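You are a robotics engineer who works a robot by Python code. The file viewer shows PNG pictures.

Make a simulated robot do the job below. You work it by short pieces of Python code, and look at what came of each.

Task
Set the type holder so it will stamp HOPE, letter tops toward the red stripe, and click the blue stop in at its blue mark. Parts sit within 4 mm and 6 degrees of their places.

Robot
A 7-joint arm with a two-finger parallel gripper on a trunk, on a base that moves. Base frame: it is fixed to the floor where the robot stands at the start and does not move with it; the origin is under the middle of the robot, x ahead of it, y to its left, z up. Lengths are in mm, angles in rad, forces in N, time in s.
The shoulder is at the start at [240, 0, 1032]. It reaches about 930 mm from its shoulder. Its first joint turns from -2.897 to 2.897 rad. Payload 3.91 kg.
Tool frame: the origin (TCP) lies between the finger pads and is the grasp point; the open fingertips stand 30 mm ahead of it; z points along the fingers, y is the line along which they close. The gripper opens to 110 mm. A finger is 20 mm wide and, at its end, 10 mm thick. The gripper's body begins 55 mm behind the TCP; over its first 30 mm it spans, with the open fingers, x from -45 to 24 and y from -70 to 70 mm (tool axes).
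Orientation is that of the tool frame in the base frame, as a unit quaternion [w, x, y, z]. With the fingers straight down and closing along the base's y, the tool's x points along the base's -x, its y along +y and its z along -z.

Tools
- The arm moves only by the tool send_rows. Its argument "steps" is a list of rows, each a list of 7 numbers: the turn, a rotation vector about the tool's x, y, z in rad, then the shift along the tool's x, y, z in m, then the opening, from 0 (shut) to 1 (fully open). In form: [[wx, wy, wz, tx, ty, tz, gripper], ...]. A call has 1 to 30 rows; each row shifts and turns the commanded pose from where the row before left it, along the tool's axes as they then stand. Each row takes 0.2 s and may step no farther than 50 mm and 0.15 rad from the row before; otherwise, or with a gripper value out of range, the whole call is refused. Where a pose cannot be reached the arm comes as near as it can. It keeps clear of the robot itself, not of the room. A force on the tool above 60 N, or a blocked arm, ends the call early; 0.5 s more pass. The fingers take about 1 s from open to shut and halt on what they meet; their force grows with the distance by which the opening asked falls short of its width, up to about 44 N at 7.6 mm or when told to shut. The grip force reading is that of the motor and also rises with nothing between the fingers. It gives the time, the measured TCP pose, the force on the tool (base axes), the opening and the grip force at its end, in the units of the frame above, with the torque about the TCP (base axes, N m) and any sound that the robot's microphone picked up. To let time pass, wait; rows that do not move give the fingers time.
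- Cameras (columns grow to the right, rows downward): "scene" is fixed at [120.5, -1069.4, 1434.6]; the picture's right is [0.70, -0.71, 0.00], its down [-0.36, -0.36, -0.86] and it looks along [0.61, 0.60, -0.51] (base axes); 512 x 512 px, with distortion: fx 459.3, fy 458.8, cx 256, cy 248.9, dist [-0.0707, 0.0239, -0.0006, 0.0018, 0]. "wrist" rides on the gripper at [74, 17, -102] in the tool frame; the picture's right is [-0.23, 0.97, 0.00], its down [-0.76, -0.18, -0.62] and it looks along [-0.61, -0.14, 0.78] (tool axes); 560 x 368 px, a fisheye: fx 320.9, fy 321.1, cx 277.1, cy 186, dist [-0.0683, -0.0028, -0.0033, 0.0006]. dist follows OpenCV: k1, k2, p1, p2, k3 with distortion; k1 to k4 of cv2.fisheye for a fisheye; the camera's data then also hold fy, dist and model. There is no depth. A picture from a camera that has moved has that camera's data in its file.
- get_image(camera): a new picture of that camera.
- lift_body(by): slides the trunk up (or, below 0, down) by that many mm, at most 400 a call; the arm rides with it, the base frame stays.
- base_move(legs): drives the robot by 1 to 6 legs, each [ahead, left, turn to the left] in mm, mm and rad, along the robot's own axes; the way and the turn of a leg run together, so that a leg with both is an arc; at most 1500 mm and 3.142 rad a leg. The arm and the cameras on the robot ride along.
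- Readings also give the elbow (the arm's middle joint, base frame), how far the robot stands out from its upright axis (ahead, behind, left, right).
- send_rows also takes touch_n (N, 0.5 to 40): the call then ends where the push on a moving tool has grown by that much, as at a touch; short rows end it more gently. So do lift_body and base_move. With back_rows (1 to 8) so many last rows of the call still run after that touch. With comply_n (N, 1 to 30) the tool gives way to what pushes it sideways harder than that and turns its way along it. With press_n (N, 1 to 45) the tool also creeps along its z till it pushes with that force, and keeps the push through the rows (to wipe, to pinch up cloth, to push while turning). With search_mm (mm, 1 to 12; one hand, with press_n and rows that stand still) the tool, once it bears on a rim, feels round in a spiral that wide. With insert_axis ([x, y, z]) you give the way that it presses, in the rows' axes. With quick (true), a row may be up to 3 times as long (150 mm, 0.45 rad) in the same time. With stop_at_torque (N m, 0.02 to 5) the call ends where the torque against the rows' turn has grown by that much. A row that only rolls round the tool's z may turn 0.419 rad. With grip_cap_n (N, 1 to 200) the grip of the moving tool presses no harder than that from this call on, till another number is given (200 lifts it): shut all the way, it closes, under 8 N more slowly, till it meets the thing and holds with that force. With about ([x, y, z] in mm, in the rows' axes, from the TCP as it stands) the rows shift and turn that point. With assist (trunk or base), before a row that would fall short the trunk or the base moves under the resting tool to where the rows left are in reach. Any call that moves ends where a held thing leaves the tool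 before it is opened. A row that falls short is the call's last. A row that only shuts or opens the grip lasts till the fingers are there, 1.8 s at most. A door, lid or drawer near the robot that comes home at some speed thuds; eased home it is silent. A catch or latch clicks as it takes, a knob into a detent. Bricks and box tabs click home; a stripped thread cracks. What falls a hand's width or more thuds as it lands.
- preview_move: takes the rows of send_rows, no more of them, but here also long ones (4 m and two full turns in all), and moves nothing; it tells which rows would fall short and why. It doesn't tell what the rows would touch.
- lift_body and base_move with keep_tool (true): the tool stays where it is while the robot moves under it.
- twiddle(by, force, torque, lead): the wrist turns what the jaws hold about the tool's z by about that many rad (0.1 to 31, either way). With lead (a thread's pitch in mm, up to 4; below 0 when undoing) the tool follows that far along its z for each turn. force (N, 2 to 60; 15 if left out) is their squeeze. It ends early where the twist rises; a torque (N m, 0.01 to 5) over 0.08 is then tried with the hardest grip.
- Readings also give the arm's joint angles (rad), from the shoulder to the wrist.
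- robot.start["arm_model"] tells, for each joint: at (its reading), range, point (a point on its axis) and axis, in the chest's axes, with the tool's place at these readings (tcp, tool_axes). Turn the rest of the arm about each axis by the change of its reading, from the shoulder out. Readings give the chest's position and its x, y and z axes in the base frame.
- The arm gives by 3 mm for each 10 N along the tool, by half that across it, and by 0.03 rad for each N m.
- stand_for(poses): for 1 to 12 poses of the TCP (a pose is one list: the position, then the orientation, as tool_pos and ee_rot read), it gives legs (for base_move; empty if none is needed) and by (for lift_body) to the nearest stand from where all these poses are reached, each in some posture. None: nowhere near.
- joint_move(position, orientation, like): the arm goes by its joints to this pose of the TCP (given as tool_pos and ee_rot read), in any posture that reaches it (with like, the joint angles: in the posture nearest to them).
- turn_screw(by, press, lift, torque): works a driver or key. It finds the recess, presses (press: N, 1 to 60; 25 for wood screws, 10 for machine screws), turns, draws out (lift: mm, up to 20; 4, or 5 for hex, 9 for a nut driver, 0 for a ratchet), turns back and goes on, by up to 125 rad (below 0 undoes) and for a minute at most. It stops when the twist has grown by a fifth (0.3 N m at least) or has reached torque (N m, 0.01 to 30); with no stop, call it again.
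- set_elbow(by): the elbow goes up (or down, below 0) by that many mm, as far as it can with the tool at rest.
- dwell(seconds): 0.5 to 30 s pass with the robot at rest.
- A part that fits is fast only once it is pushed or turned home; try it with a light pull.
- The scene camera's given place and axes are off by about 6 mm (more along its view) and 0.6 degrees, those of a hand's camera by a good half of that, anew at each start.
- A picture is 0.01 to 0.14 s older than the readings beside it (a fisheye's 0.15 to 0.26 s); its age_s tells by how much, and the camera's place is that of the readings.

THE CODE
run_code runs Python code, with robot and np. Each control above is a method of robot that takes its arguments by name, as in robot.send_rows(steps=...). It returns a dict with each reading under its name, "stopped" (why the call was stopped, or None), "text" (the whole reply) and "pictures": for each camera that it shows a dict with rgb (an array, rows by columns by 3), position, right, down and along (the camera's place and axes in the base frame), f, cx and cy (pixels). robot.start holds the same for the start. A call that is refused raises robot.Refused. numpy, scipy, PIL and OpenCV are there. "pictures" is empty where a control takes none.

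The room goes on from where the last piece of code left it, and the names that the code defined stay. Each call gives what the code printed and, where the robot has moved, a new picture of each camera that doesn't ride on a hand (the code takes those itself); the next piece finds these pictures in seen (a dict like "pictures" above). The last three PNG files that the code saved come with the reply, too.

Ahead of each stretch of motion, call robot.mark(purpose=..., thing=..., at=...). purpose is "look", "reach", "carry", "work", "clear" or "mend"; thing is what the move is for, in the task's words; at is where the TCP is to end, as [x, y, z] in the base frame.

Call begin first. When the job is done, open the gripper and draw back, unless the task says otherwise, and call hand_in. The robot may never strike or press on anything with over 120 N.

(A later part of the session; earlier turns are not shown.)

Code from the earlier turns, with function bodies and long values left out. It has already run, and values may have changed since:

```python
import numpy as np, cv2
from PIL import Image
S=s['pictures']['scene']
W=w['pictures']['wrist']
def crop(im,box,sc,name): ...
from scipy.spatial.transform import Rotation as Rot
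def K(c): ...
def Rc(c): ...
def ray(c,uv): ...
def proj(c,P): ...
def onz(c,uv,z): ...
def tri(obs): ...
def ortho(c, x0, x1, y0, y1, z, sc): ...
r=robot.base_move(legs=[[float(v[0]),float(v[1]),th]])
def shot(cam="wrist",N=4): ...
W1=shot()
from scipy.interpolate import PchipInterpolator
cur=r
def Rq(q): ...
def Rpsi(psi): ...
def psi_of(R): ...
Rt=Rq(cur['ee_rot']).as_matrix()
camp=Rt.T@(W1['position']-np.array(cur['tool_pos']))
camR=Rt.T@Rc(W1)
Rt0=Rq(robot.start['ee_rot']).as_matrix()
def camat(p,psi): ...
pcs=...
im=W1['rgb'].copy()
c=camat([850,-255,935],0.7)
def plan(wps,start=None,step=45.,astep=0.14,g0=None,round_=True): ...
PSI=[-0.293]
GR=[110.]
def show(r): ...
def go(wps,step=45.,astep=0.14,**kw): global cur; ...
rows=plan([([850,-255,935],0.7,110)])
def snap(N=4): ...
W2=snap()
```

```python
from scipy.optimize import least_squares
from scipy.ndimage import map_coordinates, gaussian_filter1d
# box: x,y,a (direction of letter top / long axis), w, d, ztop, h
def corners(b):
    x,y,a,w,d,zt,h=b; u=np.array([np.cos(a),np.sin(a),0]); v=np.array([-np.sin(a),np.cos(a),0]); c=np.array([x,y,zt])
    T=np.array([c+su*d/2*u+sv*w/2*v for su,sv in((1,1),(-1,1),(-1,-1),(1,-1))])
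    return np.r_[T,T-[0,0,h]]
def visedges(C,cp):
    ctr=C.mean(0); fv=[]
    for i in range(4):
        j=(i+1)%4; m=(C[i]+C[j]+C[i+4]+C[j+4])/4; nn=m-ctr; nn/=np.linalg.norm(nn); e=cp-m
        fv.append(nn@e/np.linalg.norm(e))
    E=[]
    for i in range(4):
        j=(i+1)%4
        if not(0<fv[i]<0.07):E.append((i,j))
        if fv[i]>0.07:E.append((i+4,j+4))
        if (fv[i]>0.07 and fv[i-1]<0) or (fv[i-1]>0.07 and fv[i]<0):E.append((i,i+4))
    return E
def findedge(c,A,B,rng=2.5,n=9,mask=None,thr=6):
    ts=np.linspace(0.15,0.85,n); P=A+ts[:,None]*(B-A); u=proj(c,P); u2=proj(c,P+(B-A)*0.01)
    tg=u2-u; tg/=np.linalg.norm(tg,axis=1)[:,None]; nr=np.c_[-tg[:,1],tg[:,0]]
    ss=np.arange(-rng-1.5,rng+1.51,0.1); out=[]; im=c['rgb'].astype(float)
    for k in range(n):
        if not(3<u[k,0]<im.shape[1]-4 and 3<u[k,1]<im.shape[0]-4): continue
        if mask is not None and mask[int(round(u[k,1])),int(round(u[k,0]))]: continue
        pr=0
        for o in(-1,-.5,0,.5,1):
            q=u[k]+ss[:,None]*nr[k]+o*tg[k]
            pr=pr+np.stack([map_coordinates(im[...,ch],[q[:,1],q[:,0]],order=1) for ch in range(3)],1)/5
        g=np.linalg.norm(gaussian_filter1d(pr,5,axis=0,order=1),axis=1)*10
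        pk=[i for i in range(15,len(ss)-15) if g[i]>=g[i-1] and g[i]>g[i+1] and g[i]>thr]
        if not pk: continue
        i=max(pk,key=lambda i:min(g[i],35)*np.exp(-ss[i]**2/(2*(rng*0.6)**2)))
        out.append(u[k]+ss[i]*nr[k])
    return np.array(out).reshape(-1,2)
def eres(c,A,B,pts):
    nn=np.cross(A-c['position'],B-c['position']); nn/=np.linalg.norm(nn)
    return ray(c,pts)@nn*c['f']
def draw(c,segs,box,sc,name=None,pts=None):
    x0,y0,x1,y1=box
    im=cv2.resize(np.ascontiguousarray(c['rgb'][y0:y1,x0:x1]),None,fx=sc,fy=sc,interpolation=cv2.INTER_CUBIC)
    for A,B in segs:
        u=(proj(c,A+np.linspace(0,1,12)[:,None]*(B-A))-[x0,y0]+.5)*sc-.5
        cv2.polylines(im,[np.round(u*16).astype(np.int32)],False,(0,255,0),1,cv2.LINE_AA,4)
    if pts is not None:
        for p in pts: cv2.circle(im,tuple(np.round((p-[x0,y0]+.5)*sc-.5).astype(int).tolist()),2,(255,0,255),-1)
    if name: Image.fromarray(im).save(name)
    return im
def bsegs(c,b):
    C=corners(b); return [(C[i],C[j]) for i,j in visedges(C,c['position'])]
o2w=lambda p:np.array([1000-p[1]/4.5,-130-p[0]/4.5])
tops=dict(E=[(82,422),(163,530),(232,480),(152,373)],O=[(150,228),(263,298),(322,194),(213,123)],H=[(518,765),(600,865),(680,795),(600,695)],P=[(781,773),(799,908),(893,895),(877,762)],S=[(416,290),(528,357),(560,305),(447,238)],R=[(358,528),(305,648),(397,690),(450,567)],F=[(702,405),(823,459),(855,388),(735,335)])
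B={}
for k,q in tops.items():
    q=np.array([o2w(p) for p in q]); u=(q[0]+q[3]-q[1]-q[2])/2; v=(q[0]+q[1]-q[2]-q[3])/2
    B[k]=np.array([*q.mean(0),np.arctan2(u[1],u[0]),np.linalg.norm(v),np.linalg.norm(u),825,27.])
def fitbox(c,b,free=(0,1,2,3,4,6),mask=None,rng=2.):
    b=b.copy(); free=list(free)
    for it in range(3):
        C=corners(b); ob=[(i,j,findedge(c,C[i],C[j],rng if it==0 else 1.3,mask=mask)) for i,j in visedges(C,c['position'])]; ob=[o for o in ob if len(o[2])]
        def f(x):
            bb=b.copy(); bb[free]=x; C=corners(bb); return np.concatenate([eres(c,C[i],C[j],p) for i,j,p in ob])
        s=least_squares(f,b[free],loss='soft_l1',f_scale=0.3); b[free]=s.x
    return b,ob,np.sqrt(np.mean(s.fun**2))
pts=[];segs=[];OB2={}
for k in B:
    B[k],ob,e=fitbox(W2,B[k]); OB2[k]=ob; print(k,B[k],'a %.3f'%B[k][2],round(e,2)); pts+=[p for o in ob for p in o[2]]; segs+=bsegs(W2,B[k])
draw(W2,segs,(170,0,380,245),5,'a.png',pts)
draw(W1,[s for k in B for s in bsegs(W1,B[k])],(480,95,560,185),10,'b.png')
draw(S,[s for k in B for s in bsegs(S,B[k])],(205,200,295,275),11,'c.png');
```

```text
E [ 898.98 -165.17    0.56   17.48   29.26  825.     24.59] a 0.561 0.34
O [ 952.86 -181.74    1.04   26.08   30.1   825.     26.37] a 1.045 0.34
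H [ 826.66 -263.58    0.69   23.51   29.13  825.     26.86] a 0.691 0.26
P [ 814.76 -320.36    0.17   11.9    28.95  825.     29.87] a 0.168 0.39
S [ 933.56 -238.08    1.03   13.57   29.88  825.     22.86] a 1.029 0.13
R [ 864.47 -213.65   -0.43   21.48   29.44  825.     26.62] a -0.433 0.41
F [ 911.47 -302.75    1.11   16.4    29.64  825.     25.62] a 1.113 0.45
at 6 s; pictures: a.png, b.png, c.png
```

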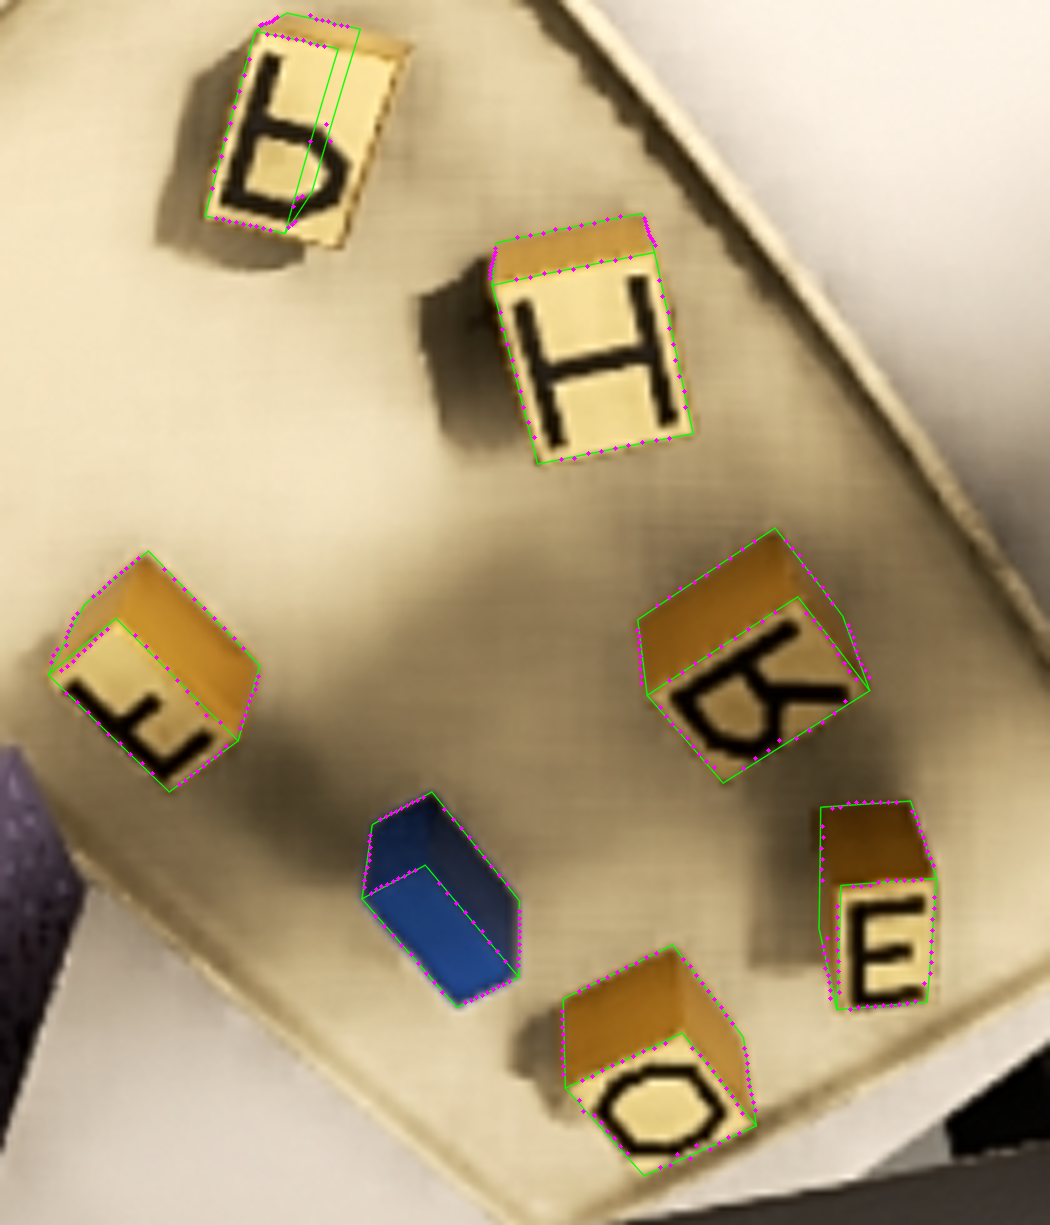

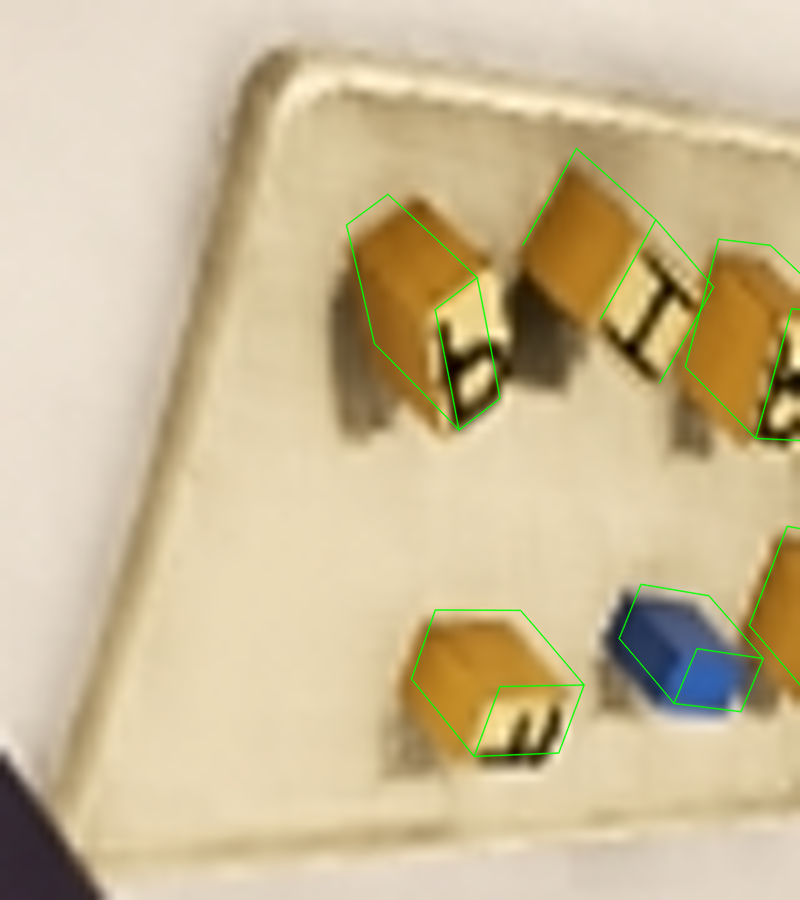

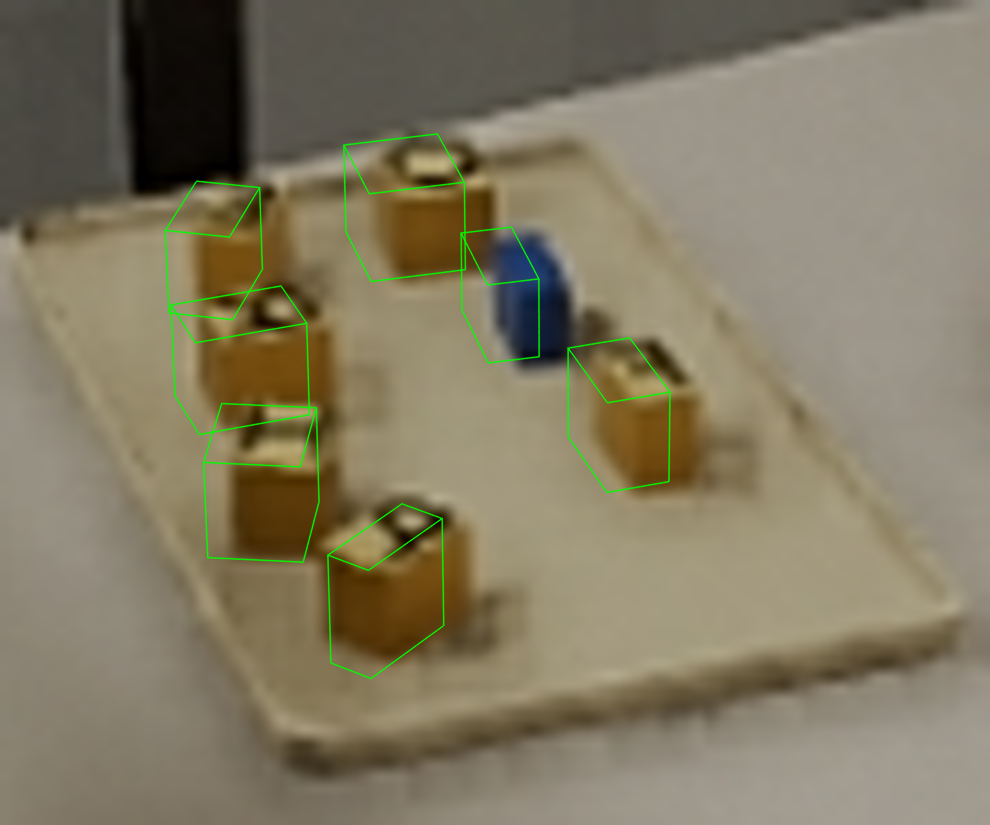

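```python
def fitbox(c,b,free=(0,1,2,3,4,6),mask=None,rng=2.,sig=np.array([3,3,0.1,1.5,1.5,3,1.5])):
    b=b.copy(); b0=b.copy(); free=list(free)
    for it in range(3):
        C=corners(b); ob=[(i,j,findedge(c,C[i],C[j],rng if it==0 else 1.3,mask=mask)) for i,j in visedges(C,c['position'])]; ob=[o for o in ob if len(o[2])]
        def f(x):
            bb=b.copy(); bb[free]=x; C=corners(bb); return np.concatenate([eres(c,C[i],C[j],p) for i,j,p in ob]+[0.3*(bb-b0)/sig])
        s=least_squares(f,b[free],loss='soft_l1',f_scale=0.3); b[free]=s.x
    return b,ob,np.sqrt(np.mean(s.fun**2))
B['P'],OB2['P'],e=fitbox(W2,np.array([814.3,-316.2,0.15,20.5,29.3,825,26]),rng=1.3);print(B['P'],B['P'][2],e)
TC=dict(W1); TC['position']=np.array([74,17.3,-102.]); TC['right'],TC['down'],TC['along']=camR.T
segs=[]
for s in(-1,1):
    for x in(-10,10):
        segs+=[(np.array([x,s*55,30.]),np.array([x,s*55,-30.])),(np.array([x,s*55,30.]),np.array([x,s*65,30.])),(np.array([x,s*65,30.]),np.array([x,s*65,10.]))]
    segs+=[(np.array([-10,s*55,30.]),np.array([10,s*55,30.]))]
TC['rgb']=(255*(W1['rgb']/255.)**0.7).astype(np.uint8)
draw(TC,segs,(100,135,200,265),8,'a.png');draw(TC,segs,(385,90,500,220),8,'b.png')
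for k in 'EPOHS':
    b=B[k]; rows=plan([([b[0],b[1],900],b[2]+np.pi/2,50),([b[0],b[1],843],b[2]+np.pi/2,50)])
    print(k,len(rows),robot.preview_move(steps=rows)['text'])
rows=plan([([900,-165,900],2.13,50),([810,-740,900],1.42,50),([795,-835,843],1.42,50)]);print(robot.preview_move(steps=rows)['text'])
```

```text
[ 814.06 -316.13    0.16   20.49   28.99  825.     28.52] 0.1559811535047835 0.21915668192130042
E 13 every row is in reach
P 11 every row is in reach
O 17 every row is in reach
H 14 every row is in reach
S 17 every row is in reach
every row is in reach
at 6 s; pictures: scene, a.png, b.png
```

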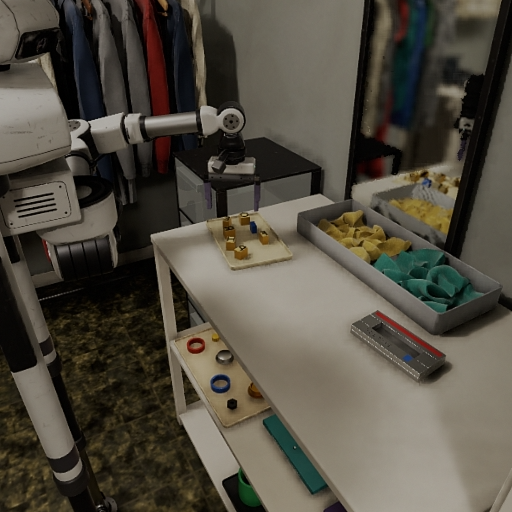

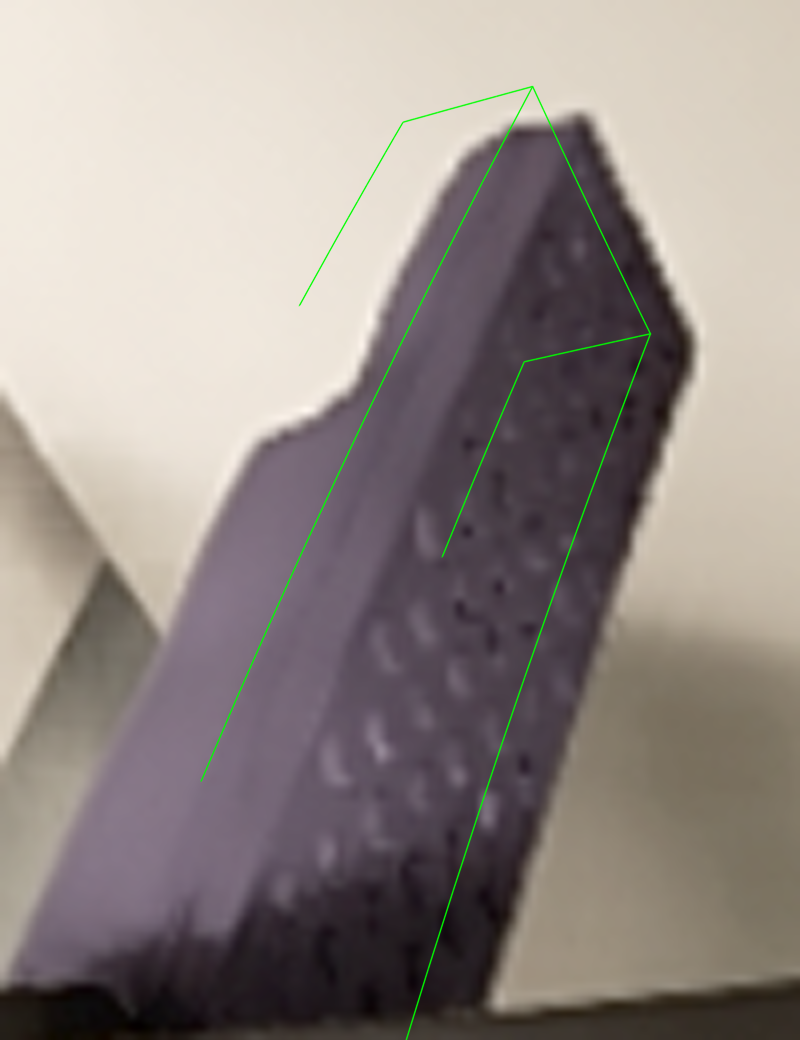

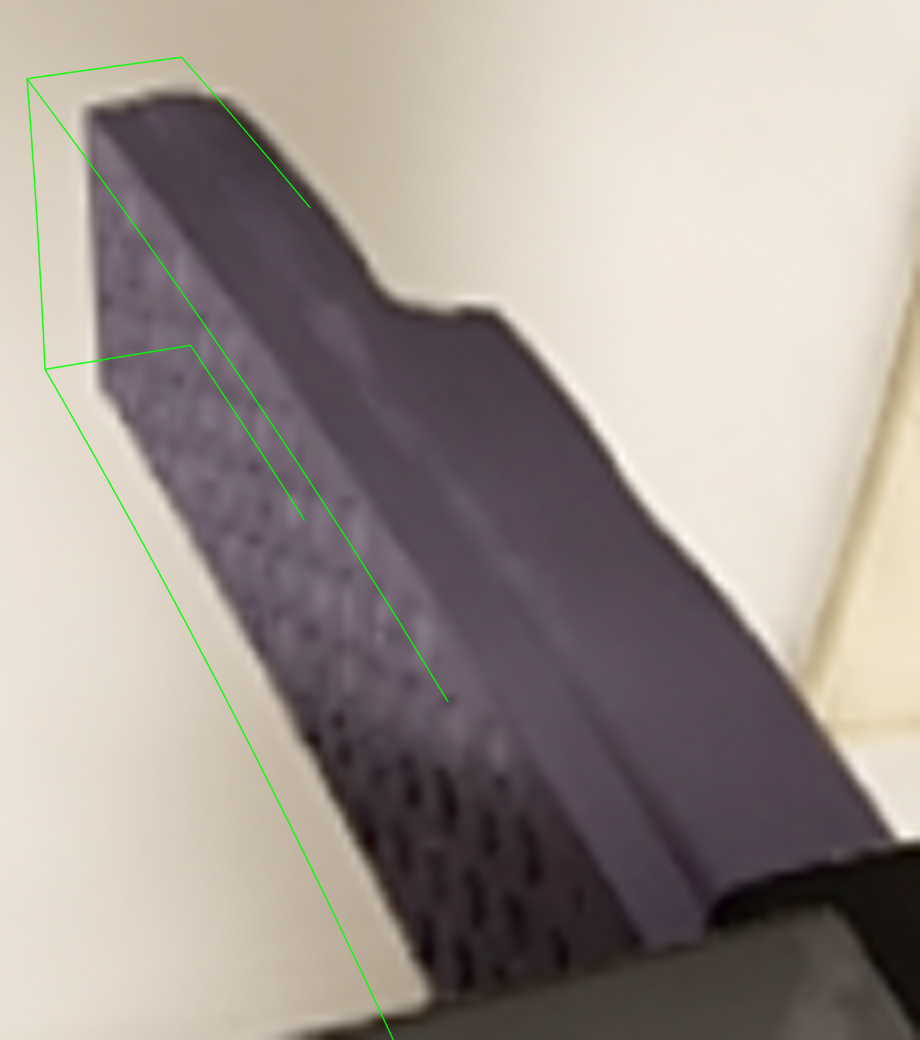

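```python
robot.mark(purpose="reach",thing="type piece E",at=[901,-168,845])
go([([901,-168,882],2.13,48)])
W3=snap()
crop(W3['rgb'],(0,0,560,368),2,'a.png')
```

```text
t 9.1 pos [901.7, -171.0, 881.7] psi 2.1311 tilt [-0.0018, 0.001, -0.0] F [0.7, 0.1, -0.2] T [-0.05, -0.04, -0.03] w 46.9 gf 0.0 
 q [-1.47, 1.749, 1.607, 1.59, 1.389, 1.531, 0.6] elbow [558.1, -61.2, 1093.8] stopped: None
   joints allow a turn about the tool's z of [2.269, -3.665]
cam in tool [  74.22   15.63 -102.  ]
at 9 s; pictures: scene, a.png
```

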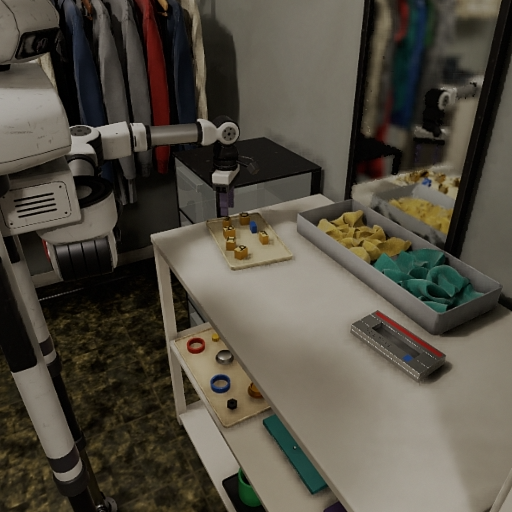

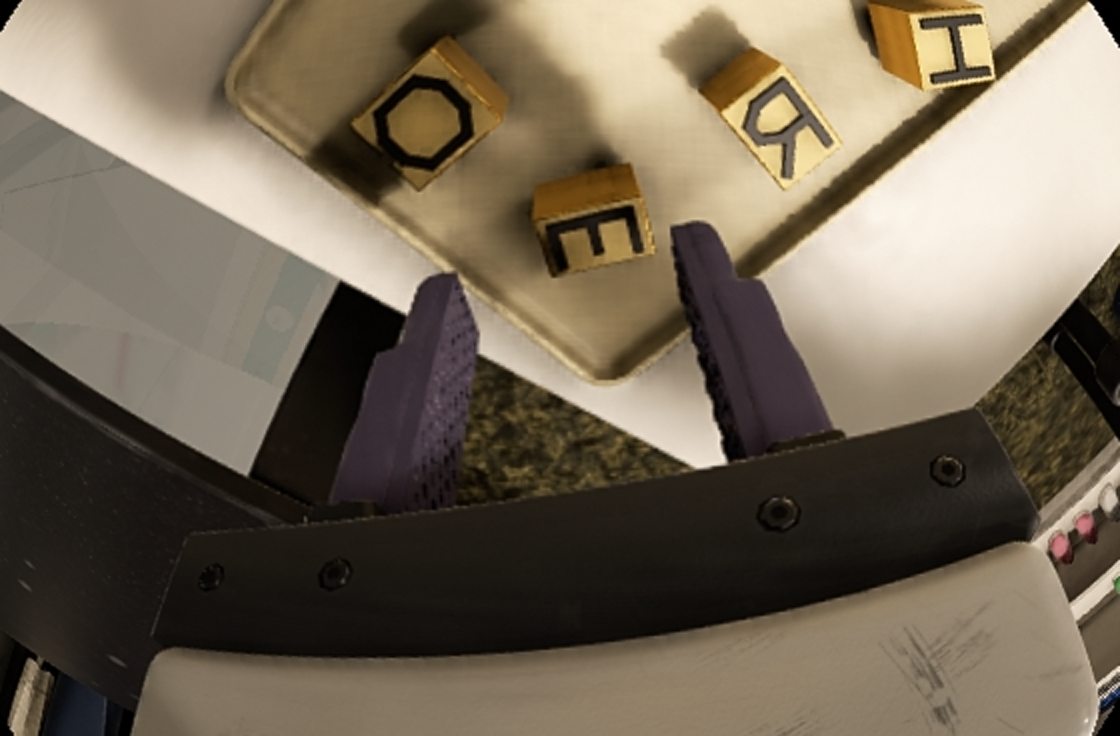

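```python
AM=robot.start['arm_model']
def fk(q):
    R=np.eye(3);p=np.zeros(3)
    for i in range(7):
        Ri=Rot.from_rotvec(np.array(AM['axis'][i])/np.linalg.norm(AM['axis'][i])*(q[i]-AM['at'][i])).as_matrix(); pt=np.array(AM['point'][i])
        p=p+R@(pt-Ri@pt); R=R@Ri
    return p+R@np.array(AM['tcp']),R@np.array(AM['tool_axes']).T
keys=('tool_pos','ee_rot','joint angles','chest position','chest axes','grip_width')
W['st']={k:robot.start[k] for k in keys}; W1['st']={k:r[k] for k in keys}
camp0=np.array([74,17.3,-102.]); camR0=Rot.from_matrix([Rq(c['st']['ee_rot']).as_matrix().T@Rc(c) for c in(W,W1,W2,W3)]).mean().as_matrix()
def cmp(c):
    st=c['st']; p,R=fk(st['joint angles']); A=np.array(st['chest axes']).T
    Rcam=Rc(c)@camR0.T; R0=Rq(st['ee_rot'])
    print('read',np.array(st['tool_pos']),'cam',c['position']-Rcam@camp0,'fk',A@p+st['chest position'],'chest',st['chest position'],'drot cam',(Rot.from_matrix(Rcam)*R0.inv()).as_rotvec()*1000,'fk',(Rot.from_matrix(A@R)*R0.inv()).as_rotvec()*1000)
for c in(W,W1,W2,W3): cmp(c)
def toolpose(c):
    st=c['st']; Rcam=Rc(c)@camR0.T; R=Rot.from_matrix([Rcam,Rq(st['ee_rot']).as_matrix()]).mean().as_matrix()
    return (np.array(st['tool_pos'])+c['position']-R@camp0)/2,R
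def tcam(c,he):
    d=dict(c); d['position']=camp0+he[:3]; d['right'],d['down'],d['along']=(Rot.from_rotvec(he[3:]).as_matrix()@camR0).T; return d
def wcam(c,he,dv=np.zeros(6)):
    p,R=c.get('tp') or toolpose(c); p=p+dv[:3]; R=Rot.from_rotvec(dv[3:]).as_matrix()@R
    d=tcam(c,he); M=R@Rc(d); d['position']=p+R@d['position']; d['right'],d['down'],d['along']=M.T; return d
for c in(W,W1,W2,W3): c['tp']=toolpose(c)
# first guess from fingertip corners
fp=np.array([[10,-55,30],[-10,-55,30],[10,55,30],[-10,55,30.]]); fu=np.array([[100+587/8,135+110/8],[100+700/8,135+347/8],[385+84/8,90+106/8],[385+98/8,90+388/8]])-.5
sg=np.array([3,3,3,.006,.006,.006])
s=least_squares(lambda he:np.r_[((proj(tcam(W1,he),fp)-fu)/0.6).ravel(),he/sg],np.zeros(6)); HE=s.x; print(HE[:3],HE[3:]*1000,s.fun)
c3=wcam(W3,HE)
def fsegs(wd):
    o=[]
    for s in(-1,1):
        y=s*wd/2
        o+=[(np.array([x,y,30.]),np.array([x,y,-22.])) for x in(-10,10)]+[(np.array([-10,y,30.]),np.array([10,y,30.]))]
    return o
c2=wcam(W2,HE)
for k in B:
    b=B[k]; u=proj(W2,[b[0],b[1],b[5]]); b[:2]=onz(c2,u,825)[:2]
draw(c3,[s for k in 'EORH' for s in bsegs(c3,B[k])],(160,0,510,150),3,'a.png')
draw(tcam(W3,HE),fsegs(46.9),(160,90,420,270),4,'b.png');
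```

```text
read [ 441.9 -222.7 1091.8] cam [ 444.2  -221.53 1091.84] fk [ 442.91 -221.61 1093.55] chest [139.8, 0.2, 1032.7] drot cam [ 1.84 -1.02 -0.2 ] fk [-1.26 -0.15 -0.02]
read [ 518.6 -643.2 1091.4] cam [ 519.13 -643.57 1092.42] fk [ 518.94 -643.04 1091.93] chest [293.4, -342.7, 1031.1] drot cam [ 0.29  0.42 -0.79] fk [ 0.83 -0.09 -1.85]
read [ 834.8 -269.3  946.6] cam [ 834.2  -269.57  946.03] fk [ 835.49 -268.51  946.3 ] chest [293.5, -342.9, 1031.2] drot cam [-0.9  -2.32  0.56] fk [-0.71 -2.41  1.55]
read [ 901.7 -171.   881.7] cam [ 903.27 -170.47  881.56] fk [ 902.28 -170.33  880.85] chest [293.5, -342.9, 1031.1] drot cam [-1.57 -0.78  0.42] fk [-2.26  0.02  2.48]
[ 1.98 -2.96  0.71] [ 1.22 -0.61  2.05] [-0.3  -1.12  0.49  1.02 -0.14 -0.53 -0.17  0.67  0.66 -0.99  0.24  0.2
 -0.1   0.34]
at 9 s; pictures: a.png, b.png
```

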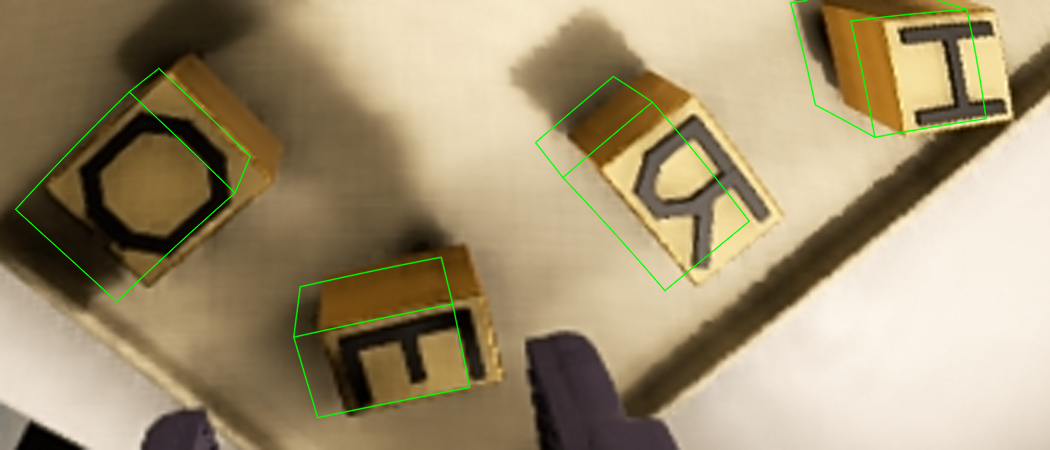

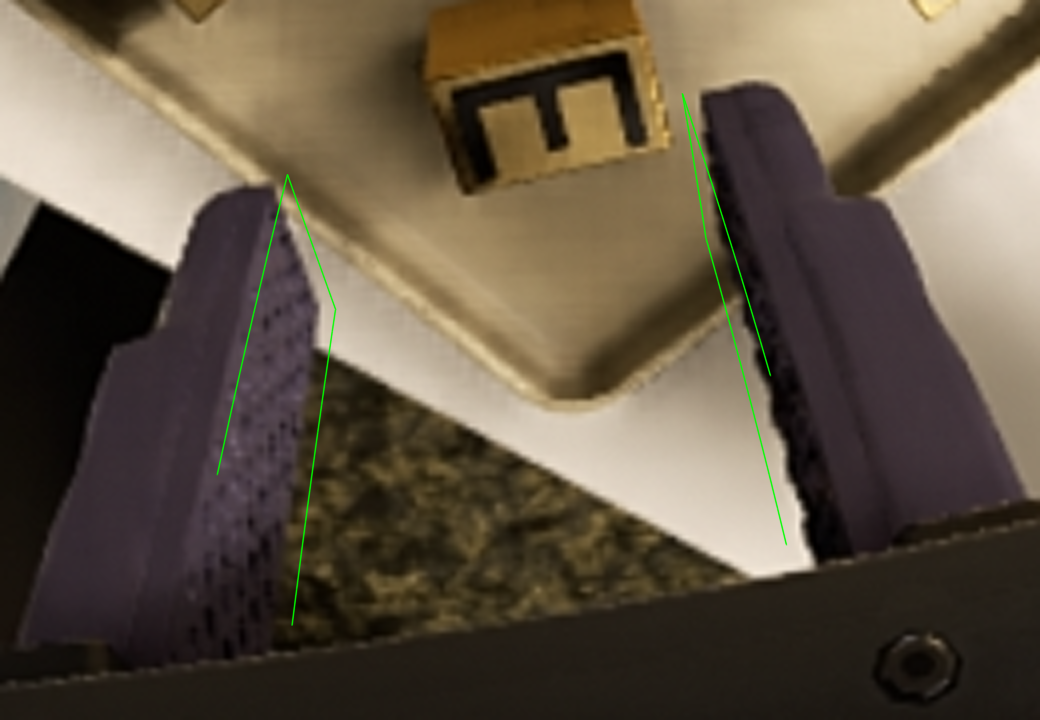

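```python
def toolpose(c):
    st=c['st']; Rcam=Rc(c)@camR0.T; p,Rf=fk(st['joint angles']); A=np.array(st['chest axes']).T
    R=Rot.from_matrix([Rcam,Rq(st['ee_rot']).as_matrix(),A@Rf]).mean().as_matrix()
    return 0.3*np.array(st['tool_pos'])+0.3*(c['position']-R@camp0)+0.4*(A@p+st['chest position']),R
for c in(W,W1,W2,W3): c['tp']=toolpose(c)
def initbox(c,b,uvtop):
    b=b.copy(); b[:2]=onz(c,np.array(uvtop,float),b[5])[:,:2].mean(0); return b
c3=wcam(W3,HE); OB3={}
t3=dict(E=[(320,333),(481,294),(502,382),(349,417)],O=[(46,187),(172,70),(275,180),(148,288)],R=[(603,165),(696,95),(784,214),(700,286)],H=[(883,20),(993,6),(1013,119),(902,134)])
pts=[];segs=[]
for k in t3:
    b=initbox(c3,B[k],np.array(t3[k])/3+[160-.33,-.33]); b[6]=26
    b,OB3[k],e=fitbox(c3,b,rng=1.8); print(k,b,round(b[2],3),round(e,2)); pts+=[p for o in OB3[k] for p in o[2]]; segs+=bsegs(c3,b)
draw(c3,segs,(160,0,510,150),4,'a.png',pts)
c1=wcam(W1,HE);OB1={};pts=[];segs=[]
t1=dict(P=[(425,316),(496,266),(520,385),(443,438)],F=[(483,700),(570,692),(545,765),(462,770)],S=[(682,655),(750,660),(730,717),(663,714)],H=[(645,238),(702,298),(650,385),(594,322)])
for k in t1:
    b=initbox(c1,B[k],np.array(t1[k])/10+[480-.45,95-.45]); b[6]=26 if k!='S' else 24
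    b,OB1[k],e=fitbox(c1,b,free=(0,1,2),rng=1.3); print(k,b,round(b[2],3),round(e,2)); pts+=[p for o in OB1[k] for p in o[2]]; segs+=bsegs(c1,b)
draw(c1,segs,(480,95,560,185),10,'b.png',pts)
FO=[(109.9,x,s,u) for (x,s),u in zip([(1,-1),(-1,-1),(1,1),(-1,1)],fu)]+[(46.9,1,-1,np.array([160+274/4-.4,90+184/4-.4])),(46.9,-1,-1,np.array([160+320/4-.4,90+310/4-.4])),(46.9,1,1,np.array([160+700/4-.4,90+92/4-.4]))]
names=list('EPOHRFS')
VIEWS=[(W1,OB1),(W2,OB2),(W3,OB3)]
def bundle():
    global HE,DV,FPAR
    def unpack(x):
        he=x[:6]; fo=x[6:9]; d,zb,h,hs,ds=x[9:14]; bx={}
        for i,k in enumerate(names):
            a=x[14+4*i:18+4*i]; bx[k]=np.r_[a,ds,zb+hs,hs] if k=='S' else np.r_[a,d,zb+h,h]
        return he,fo,bx,x[42:].reshape(-1,6)
    def f(x):
        he,fo,bx,dv=unpack(x); o=[he/sg,fo/[2,.5,.5],(dv/[.5,.5,.5,.001,.001,.001]).ravel()]
        tc=tcam(W1,he)
        for wd,sx,s,u in FO: o.append((proj(tc,[sx*(10+fo[1]),s*(wd/2+fo[0]),30+fo[2]])-u)/0.8)
        for (c,OB),d in zip(VIEWS,dv):
            cc=wcam(c,he,d)
            for k,ob in OB.items():
                C=corners(bx[k]); e=np.concatenate([eres(cc,C[i],C[j],p) for i,j,p in ob]); o.append(np.sign(e)*np.sqrt(2*(np.sqrt(1+(e/.4)**2)-1))*.4/0.8)
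        return np.concatenate(o)
    x0=np.r_[HE,0,0,0,29.5,799,26,24,30,np.concatenate([B[k][:4] for k in names]),np.zeros(6*len(VIEWS))]
    s=least_squares(f,x0,x_scale='jac'); he,fo,bx,dv=unpack(s.x); sd=np.sqrt(np.diag(np.linalg.inv(s.jac.T@s.jac)))
    print('he',he[:3],he[3:]*1000,'sd',sd[:3],sd[3:6]*1000,'fo',fo,'sd z',sd[10],'cost',s.cost,len(s.fun)); print(dv*[1,1,1,1e3,1e3,1e3]); print(s.fun[9+dv.size:9+dv.size+2*len(FO)])
    for k in bx: print(k,bx[k],round(bx[k][2],3))
    HE=he;DV=dv;FPAR=fo;B.update(bx)
bundle()
```

```text
E [ 895.24 -172.1     0.6    17.62   30.14  825.     27.98] 0.602 0.36
O [ 948.   -190.83    1.04   26.22   30.17  825.     23.64] 1.043 0.31
R [ 859.2  -222.13   -0.42   21.51   29.06  825.     27.58] -0.424 0.3
H [ 821.09 -271.21    0.69   23.55   29.58  825.     27.01] 0.69 0.22
P [ 811.45 -324.06    0.16   20.49   28.99  825.     26.  ] 0.156 0.36
F [ 908.8  -311.23    1.13   16.4    29.64  825.     26.  ] 1.135 0.21
S [ 929.15 -248.49    1.01   13.57   29.88  825.     24.  ] 1.005 0.27
H [ 824.58 -272.33    0.6    23.51   29.13  825.     26.  ] 0.599 0.52
he [ 4.86 -2.55 -4.28] [-1.07 -0.57  7.  ] sd [0.6  0.37 0.98] [1.65 1.96 1.86] fo [ 2.58 -0.02  0.11] sd z 1.1083653281905852 cost 126.9149993473293 999
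[[ 0.39  0.44  0.5   1.03 -0.67 -0.01]
 [-0.48 -2.43 -0.04 -1.28  0.15 -1.92]
 [ 0.09  1.99 -0.46  0.74  0.01  1.4 ]]
[-0.15  0.87 -0.05  0.86  1.16 -0.38  1.22 -1.24  0.89 -0.93  1.36 -0.06
 -0.79  0.23]
E [ 897.23 -174.14    0.57   17.61   29.15  832.23   25.79] 0.575
P [ 811.15 -322.97    0.14   20.51   29.15  832.23   25.79] 0.145
O [ 948.96 -192.31    1.04   25.84   29.15  832.23   25.79] 1.042
H [ 824.01 -271.18    0.69   23.2    29.15  832.23   25.79] 0.686
R [ 861.78 -222.56   -0.43   21.59   29.15  832.23   25.79] -0.435
F [ 907.75 -310.79    1.11   16.35   29.15  832.23   25.79] 1.111
S [ 931.98 -246.24    1.02   13.5    29.82  829.47   23.03] 1.02
at 9 s; pictures: a.png, b.png
```

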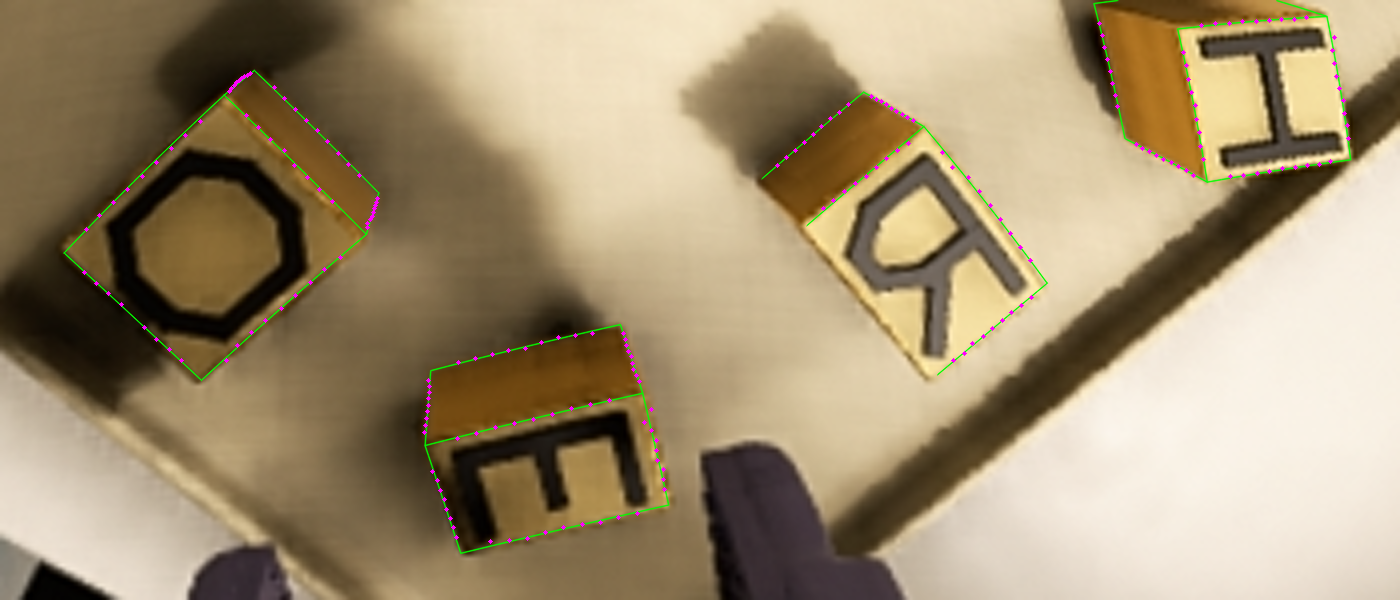

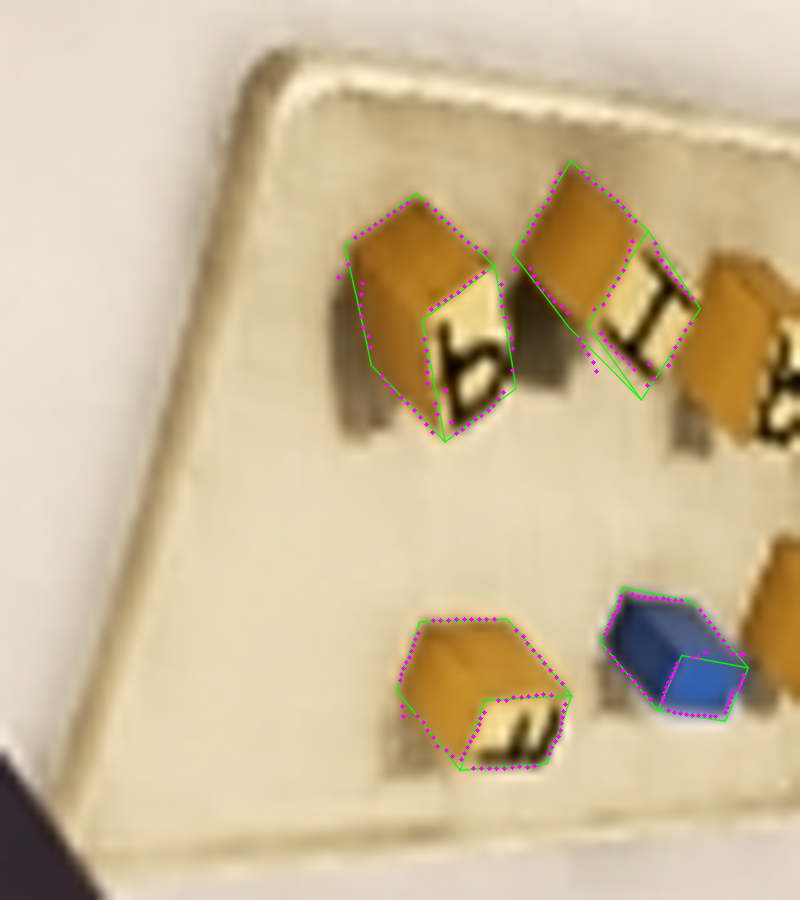

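```python
def bundle(sv=.5,sr=.001,sf=0.8,sfo=(2,.5,.5),commit=False,verbose=False):
    global HE,DV,FPAR
    def unpack(x):
        he=x[:6]; fo=x[6:9]; d,zb,h,hs,ds=x[9:14]; bx={}
        for i,k in enumerate(names):
            a=x[14+4*i:18+4*i]; bx[k]=np.r_[a,ds,zb+hs,hs] if k=='S' else np.r_[a,d,zb+h,h]
        return he,fo,bx,x[42:].reshape(-1,6)
    def f(x):
        he,fo,bx,dv=unpack(x); o=[camR0.T@he[:3]/[2.5,2.5,5],he[3:]/.004,fo/sfo,(dv/[sv,sv,sv,sr,sr,sr]).ravel()]
        tc=tcam(W1,he)
        for wd,sx,s,u in FO: o.append((proj(tc,[sx*(10+fo[1]),s*(wd/2+fo[0]),30+fo[2]])-u)/sf)
        for (c,OB),d in zip(VIEWS,dv):
            cc=wcam(c,he,d)
            for k,ob in OB.items():
                C=corners(bx[k]); e=np.concatenate([eres(cc,C[i],C[j],p) for i,j,p in ob]); o.append(np.sign(e)*np.sqrt(2*(np.sqrt(1+(e/.4)**2)-1))*.4/0.8)
        return np.concatenate(o)
    x0=np.r_[HE,0,0,0,29.5,B['E'][5]-26,26,24,30,np.concatenate([B[k][:4] for k in names]),np.zeros(6*len(VIEWS))]
    s=least_squares(f,x0,x_scale='jac',max_nfev=25); he,fo,bx,dv=unpack(s.x)
    print('he',he[:3],he[3:]*1000,'fo',fo,'cost %.1f'%s.cost); print(dv*[1,1,1,1e3,1e3,1e3])
    p,R=VIEWS[-1][0]['tp']; b=bx['E']; print('E',b,'in tool',R.T@(np.array([b[0],b[1],b[5]])-p-dv[-1,:3]))
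    if verbose:
        for k in bx: print(k,bx[k],round(bx[k][2],3))
    if commit: HE=he;DV=dv;FPAR=fo;B.update(bx)
OB1.pop('H')
bundle(sf=100); bundle(sv=3,sr=.005); bundle(sv=3,sr=.005,sfo=(.1,.5,.5))
```

```text
he [ 6.76 -6.44 -3.58] [-2.14 -3.34  8.68] fo [0.03 0.   0.  ] cost 93.5
[[ 0.36  0.12  0.32  0.47 -0.53 -0.48]
 [-0.52 -0.58  0.32 -0.38  0.21 -1.53]
 [ 0.17  0.46 -0.64  0.36  0.01  1.57]]
E [ 900.79 -173.8     0.57   17.89   29.58  829.07   26.11] in tool [ 2.08  3.34 51.63]
he [ 5.77 -2.7  -5.9 ] [-1.85 -0.22  2.21] fo [3.02 0.1  0.05] cost 78.8
[[ 1.34 -0.66  0.14 -0.15  0.32 -3.74]
 [-0.81 -2.74  0.75 -1.51  0.52 -4.05]
 [-0.52  3.41 -0.89 -0.87  6.96  5.03]]
E [ 896.41 -173.65    0.58   17.67   29.32  833.06   25.86] in tool [ 2.49  7.96 47.4 ]
he [ 1.28 -3.55  1.71] [-2.33  0.35  0.11] fo [ 0.18 -0.4  -0.04] cost 104.9
[[ 0.55  1.49  0.22  0.91  1.24 -1.78]
 [-2.97 -3.05  0.74 -1.69  0.61 -3.09]
 [ 2.42  1.56 -0.96 -0.67  6.48  5.98]]
E [ 897.53 -171.55    0.58   17.64   29.29  825.55   25.86] in tool [-1.83  7.39 54.83]
at 9 s; pictures: none, as the robot has not moved
```

```python
def est(r=None):
    r=r or cur
    p,Rf=fk(r['joint angles']); A=np.array(r['chest axes']).T
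    return 0.4*np.array(r['tool_pos'])+0.6*(A@p+r['chest position']),Rot.from_matrix([Rq(r['ee_rot']).as_matrix(),A@Rf]).mean()
def rel(dw,dpsi=0.,g=None,n=2,rv=None,hold=0,**kw):
    """relative move in base axes"""
    global cur
    R=est()[1]; rows=[]; g0=GR[0]; g1=g0 if g is None else g
    rv=np.array([0,0,dpsi]) if rv is None else np.array(rv)
    for i in range(n):
        Rn=Rot.from_rotvec(rv/n)*R
        rows.append([*(R.inv()*Rn).as_rotvec(),*(R.inv().apply(np.array(dw,float)/n)/1000),(g0+(g1-g0)*(i+1)/n)/110]); R=Rn
    rows+=[[0,0,0,0,0,0,g1/110]]*hold
    cur=robot.send_rows(steps=[[float(a) for a in r_] for r_ in rows],**kw); GR[0]=g1; PSI[0]+=rv[2]; show(cur); return cur
R3=W3['tp'][1]
rel(R3@np.array([1.0,6.5,0])+[0,0,-16],n=3)
W4=snap(); W4['tp']=toolpose(W4); cmp(W4)
crop(W4['rgb'],(130,30,450,290),4,'a.png')
```

```text
t 10.2 pos [898.0, -173.5, 866.2] psi 2.1311 tilt [-0.0018, 0.001, -0.0] F [0.7, 0.5, 0.1] T [0.01, 0.02, -0.01] w 46.9 gf 0.0 
 q [-1.48, 1.733, 1.625, 1.621, 1.408, 1.508, 0.583] elbow [554.9, -54.5, 1088.5] stopped: None
   joints allow a turn about the tool's z of [2.443, -3.665]
cam in tool [  73.97   16.78 -102.3 ]
read [ 898.  -173.5  866.2] cam [ 898.23 -173.34  866.43] fk [ 897.34 -173.6   865.92] chest [293.5, -342.9, 1031.2] drot cam [-0.98  0.48  2.09] fk [-1.56 -0.76  1.13]
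at 10 s; pictures: scene, a.png
```

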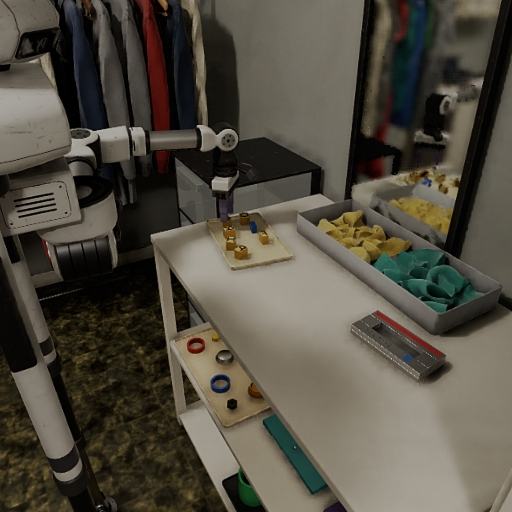

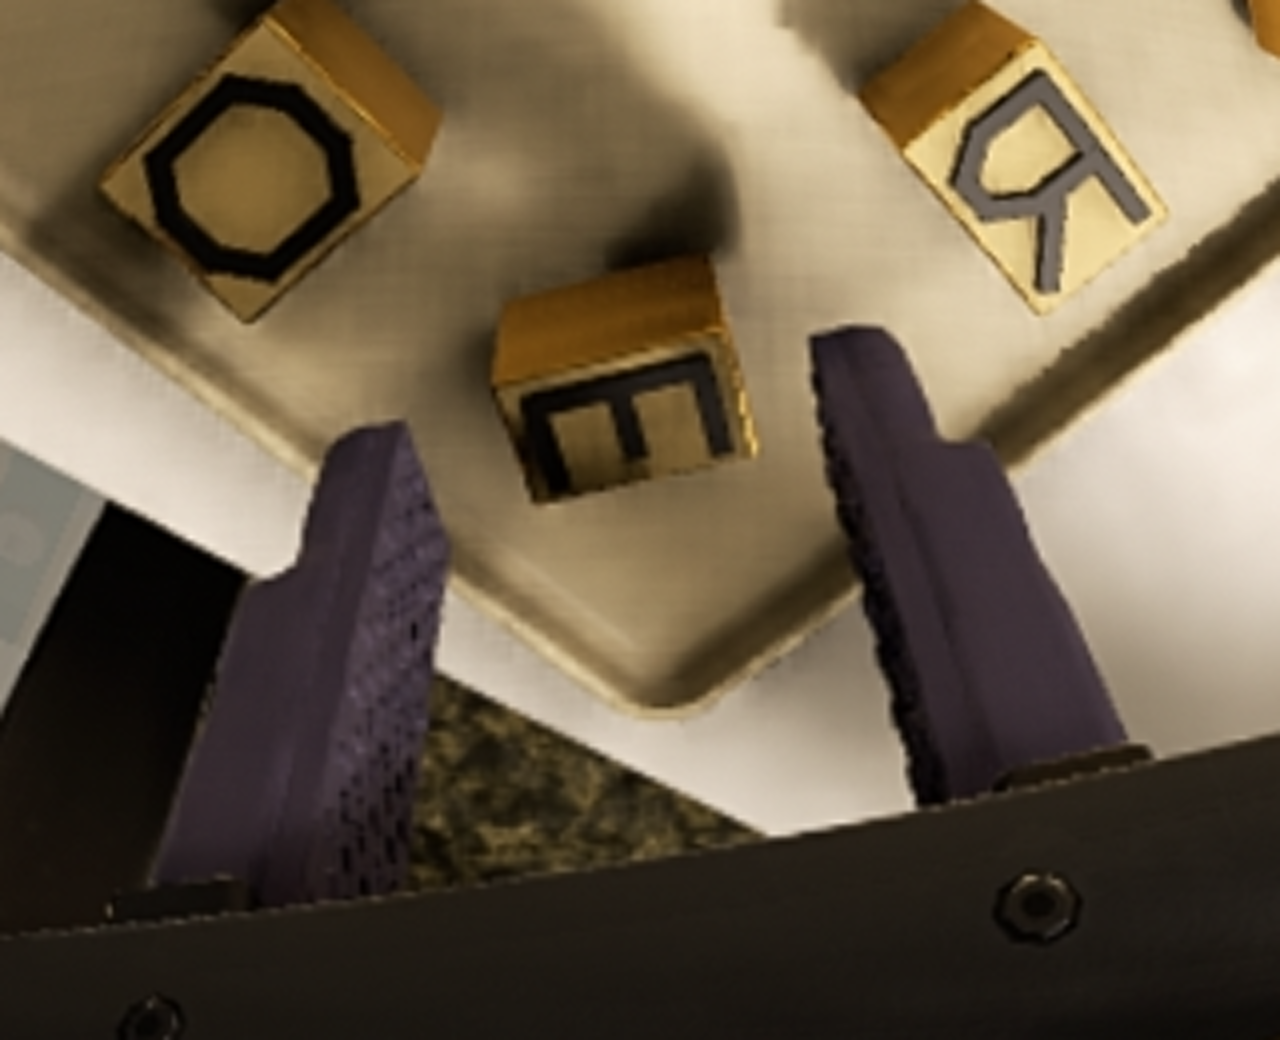

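```python
HE=np.array([1.28,-3.55,1.71,-.00233,.00035,.00011])
c4=wcam(W4,HE);OB4={};pts=[];segs=[]
t4=dict(E=[(490,390),(728,330),(762,458),(533,505)],O=[(98,187),(266,17),(423,172),(248,323)],R=[(902,155),(1036,40),(1171,210),(1043,316)])
for k in t4:
    b=B[k].copy(); b[5]=825.5
    b=initbox(c4,b,np.array(t4[k])/4+[130-.375,30-.375]); b[6]=26
    b,OB4[k],e=fitbox(c4,b,rng=1.6); print(k,b,round(b[2],3),round(e,2)); pts+=[p for o in OB4[k] for p in o[2]]; segs+=bsegs(c4,b)
draw(c4,segs,(130,10,450,180),4,'a.png',pts)
# finger edges
FE=[]
def gam(c):
    d=dict(c); d['rgb']=(255*(c['rgb']/255.)**0.8).astype(np.uint8); return d
for gi,(c,wd) in enumerate([(W1,110.),(W4,50.6)]):
    tc=tcam(gam(c),np.array([1.98,-2.96,0.71,.00122,-.00061,.00205])); pts=[]
    for ei,(A,Bb) in enumerate(fsegs(wd)):
        if gi==1 and ei in(3,4,5): continue
        p=findedge(tc,A,Bb,rng=2.2,n=14,thr=3); FE.append((gi,ei,p)); pts+=list(p)
    draw(tc,fsegs(wd),(110,90,480,270),4,'bc'[gi]+'.png',pts)
def ff(x):
    he=x[:6]; tc=tcam(W1,he); o=[camR0.T@he[:3]/[2.5,2.5,5],he[3:]/.004,(x[6:8]-[110,48])/5]
    for gi,ei,p in FE:
        if len(p): o.append(eres(tc,*fsegs(x[6+gi])[ei],p)/0.6)
    o.append((proj(tc,[10,x[7]/2,30])-FO[-1][3])/.8)
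    return np.concatenate(o)
s=least_squares(ff,np.r_[HE,110,50],x_scale='jac',loss='soft_l1');print(s.x[:3],s.x[3:6]*1e3,s.x[6:],np.sqrt(np.diag(np.linalg.inv(s.jac.T@s.jac))),s.cost)
VIEWS.append((W4,OB4))
bundle(sf=100)
FO=FO[:4]
bundle(sv=1.5,sr=.004,sfo=(.3,.5,.5),verbose=True,commit=True)
```

```text
E [ 896.13 -170.9     0.6    17.96   29.24  825.5    27.89] 0.604 0.31
O [ 948.63 -189.89    1.03   26.32   30.34  825.5    24.29] 1.03 0.51
R [ 860.49 -220.52   -0.44   21.82   28.93  825.5    27.06] -0.44 0.38
[ 4.85 -2.89 -4.34] [-2.81 -1.05  3.46] [114.34  53.17] [0.62 0.56 0.89 0.   0.   0.   0.72 0.37] 24.513929403623752
he [ 6.19 -6.43 -3.22] [-3.57 -3.77  7.47] fo [ 0.03  0.   -0.  ] cost 129.0
[[ 0.35  0.2   0.29  0.46 -0.37 -0.37]
 [-0.46 -0.68  0.67 -0.47  0.17 -1.9 ]
 [ 0.56  0.63 -0.25  0.37  0.02  1.11]
 [-0.45 -0.15 -0.71  0.03  0.29  0.79]]
E [ 900.65 -173.37    0.58   18.05   29.55  829.75   26.1 ] in tool [ 1.45 -2.97 35.69]
he [ 2.13 -3.94  0.26] [-4.26 -0.03  0.06] fo [ 0.13 -0.22 -0.02] cost 110.1
[[ 0.83  0.92  0.26  0.66  1.71 -2.34]
 [-2.42 -2.75  1.12 -3.43  1.34 -5.13]
 [ 1.26  1.3  -0.47  1.02  3.9   3.04]
 [ 0.33  0.54 -0.91 -0.46  5.01  4.53]]
E [ 897.07 -172.45    0.59   17.78   29.21  828.02   25.86] in tool [-1.07  0.59 37.23]
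E [ 897.07 -172.45    0.59   17.78   29.21  828.02   25.86] 0.59
P [ 811.58 -322.05    0.15   20.54   29.21  828.02   25.86] 0.151
O [ 948.88 -190.51    1.04   25.75   29.21  828.02   25.86] 1.043
H [ 824.38 -270.06    0.69   23.27   29.21  828.02   25.86] 0.691
R [ 862.01 -221.05   -0.43   21.59   29.21  828.02   25.86] -0.431
F [ 908.21 -309.44    1.11   16.37   29.21  828.02   25.86] 1.115
S [ 932.2  -244.7     1.02   13.51   29.84  825.29   23.13] 1.025
at 10 s; pictures: a.png, b.png, c.png
```

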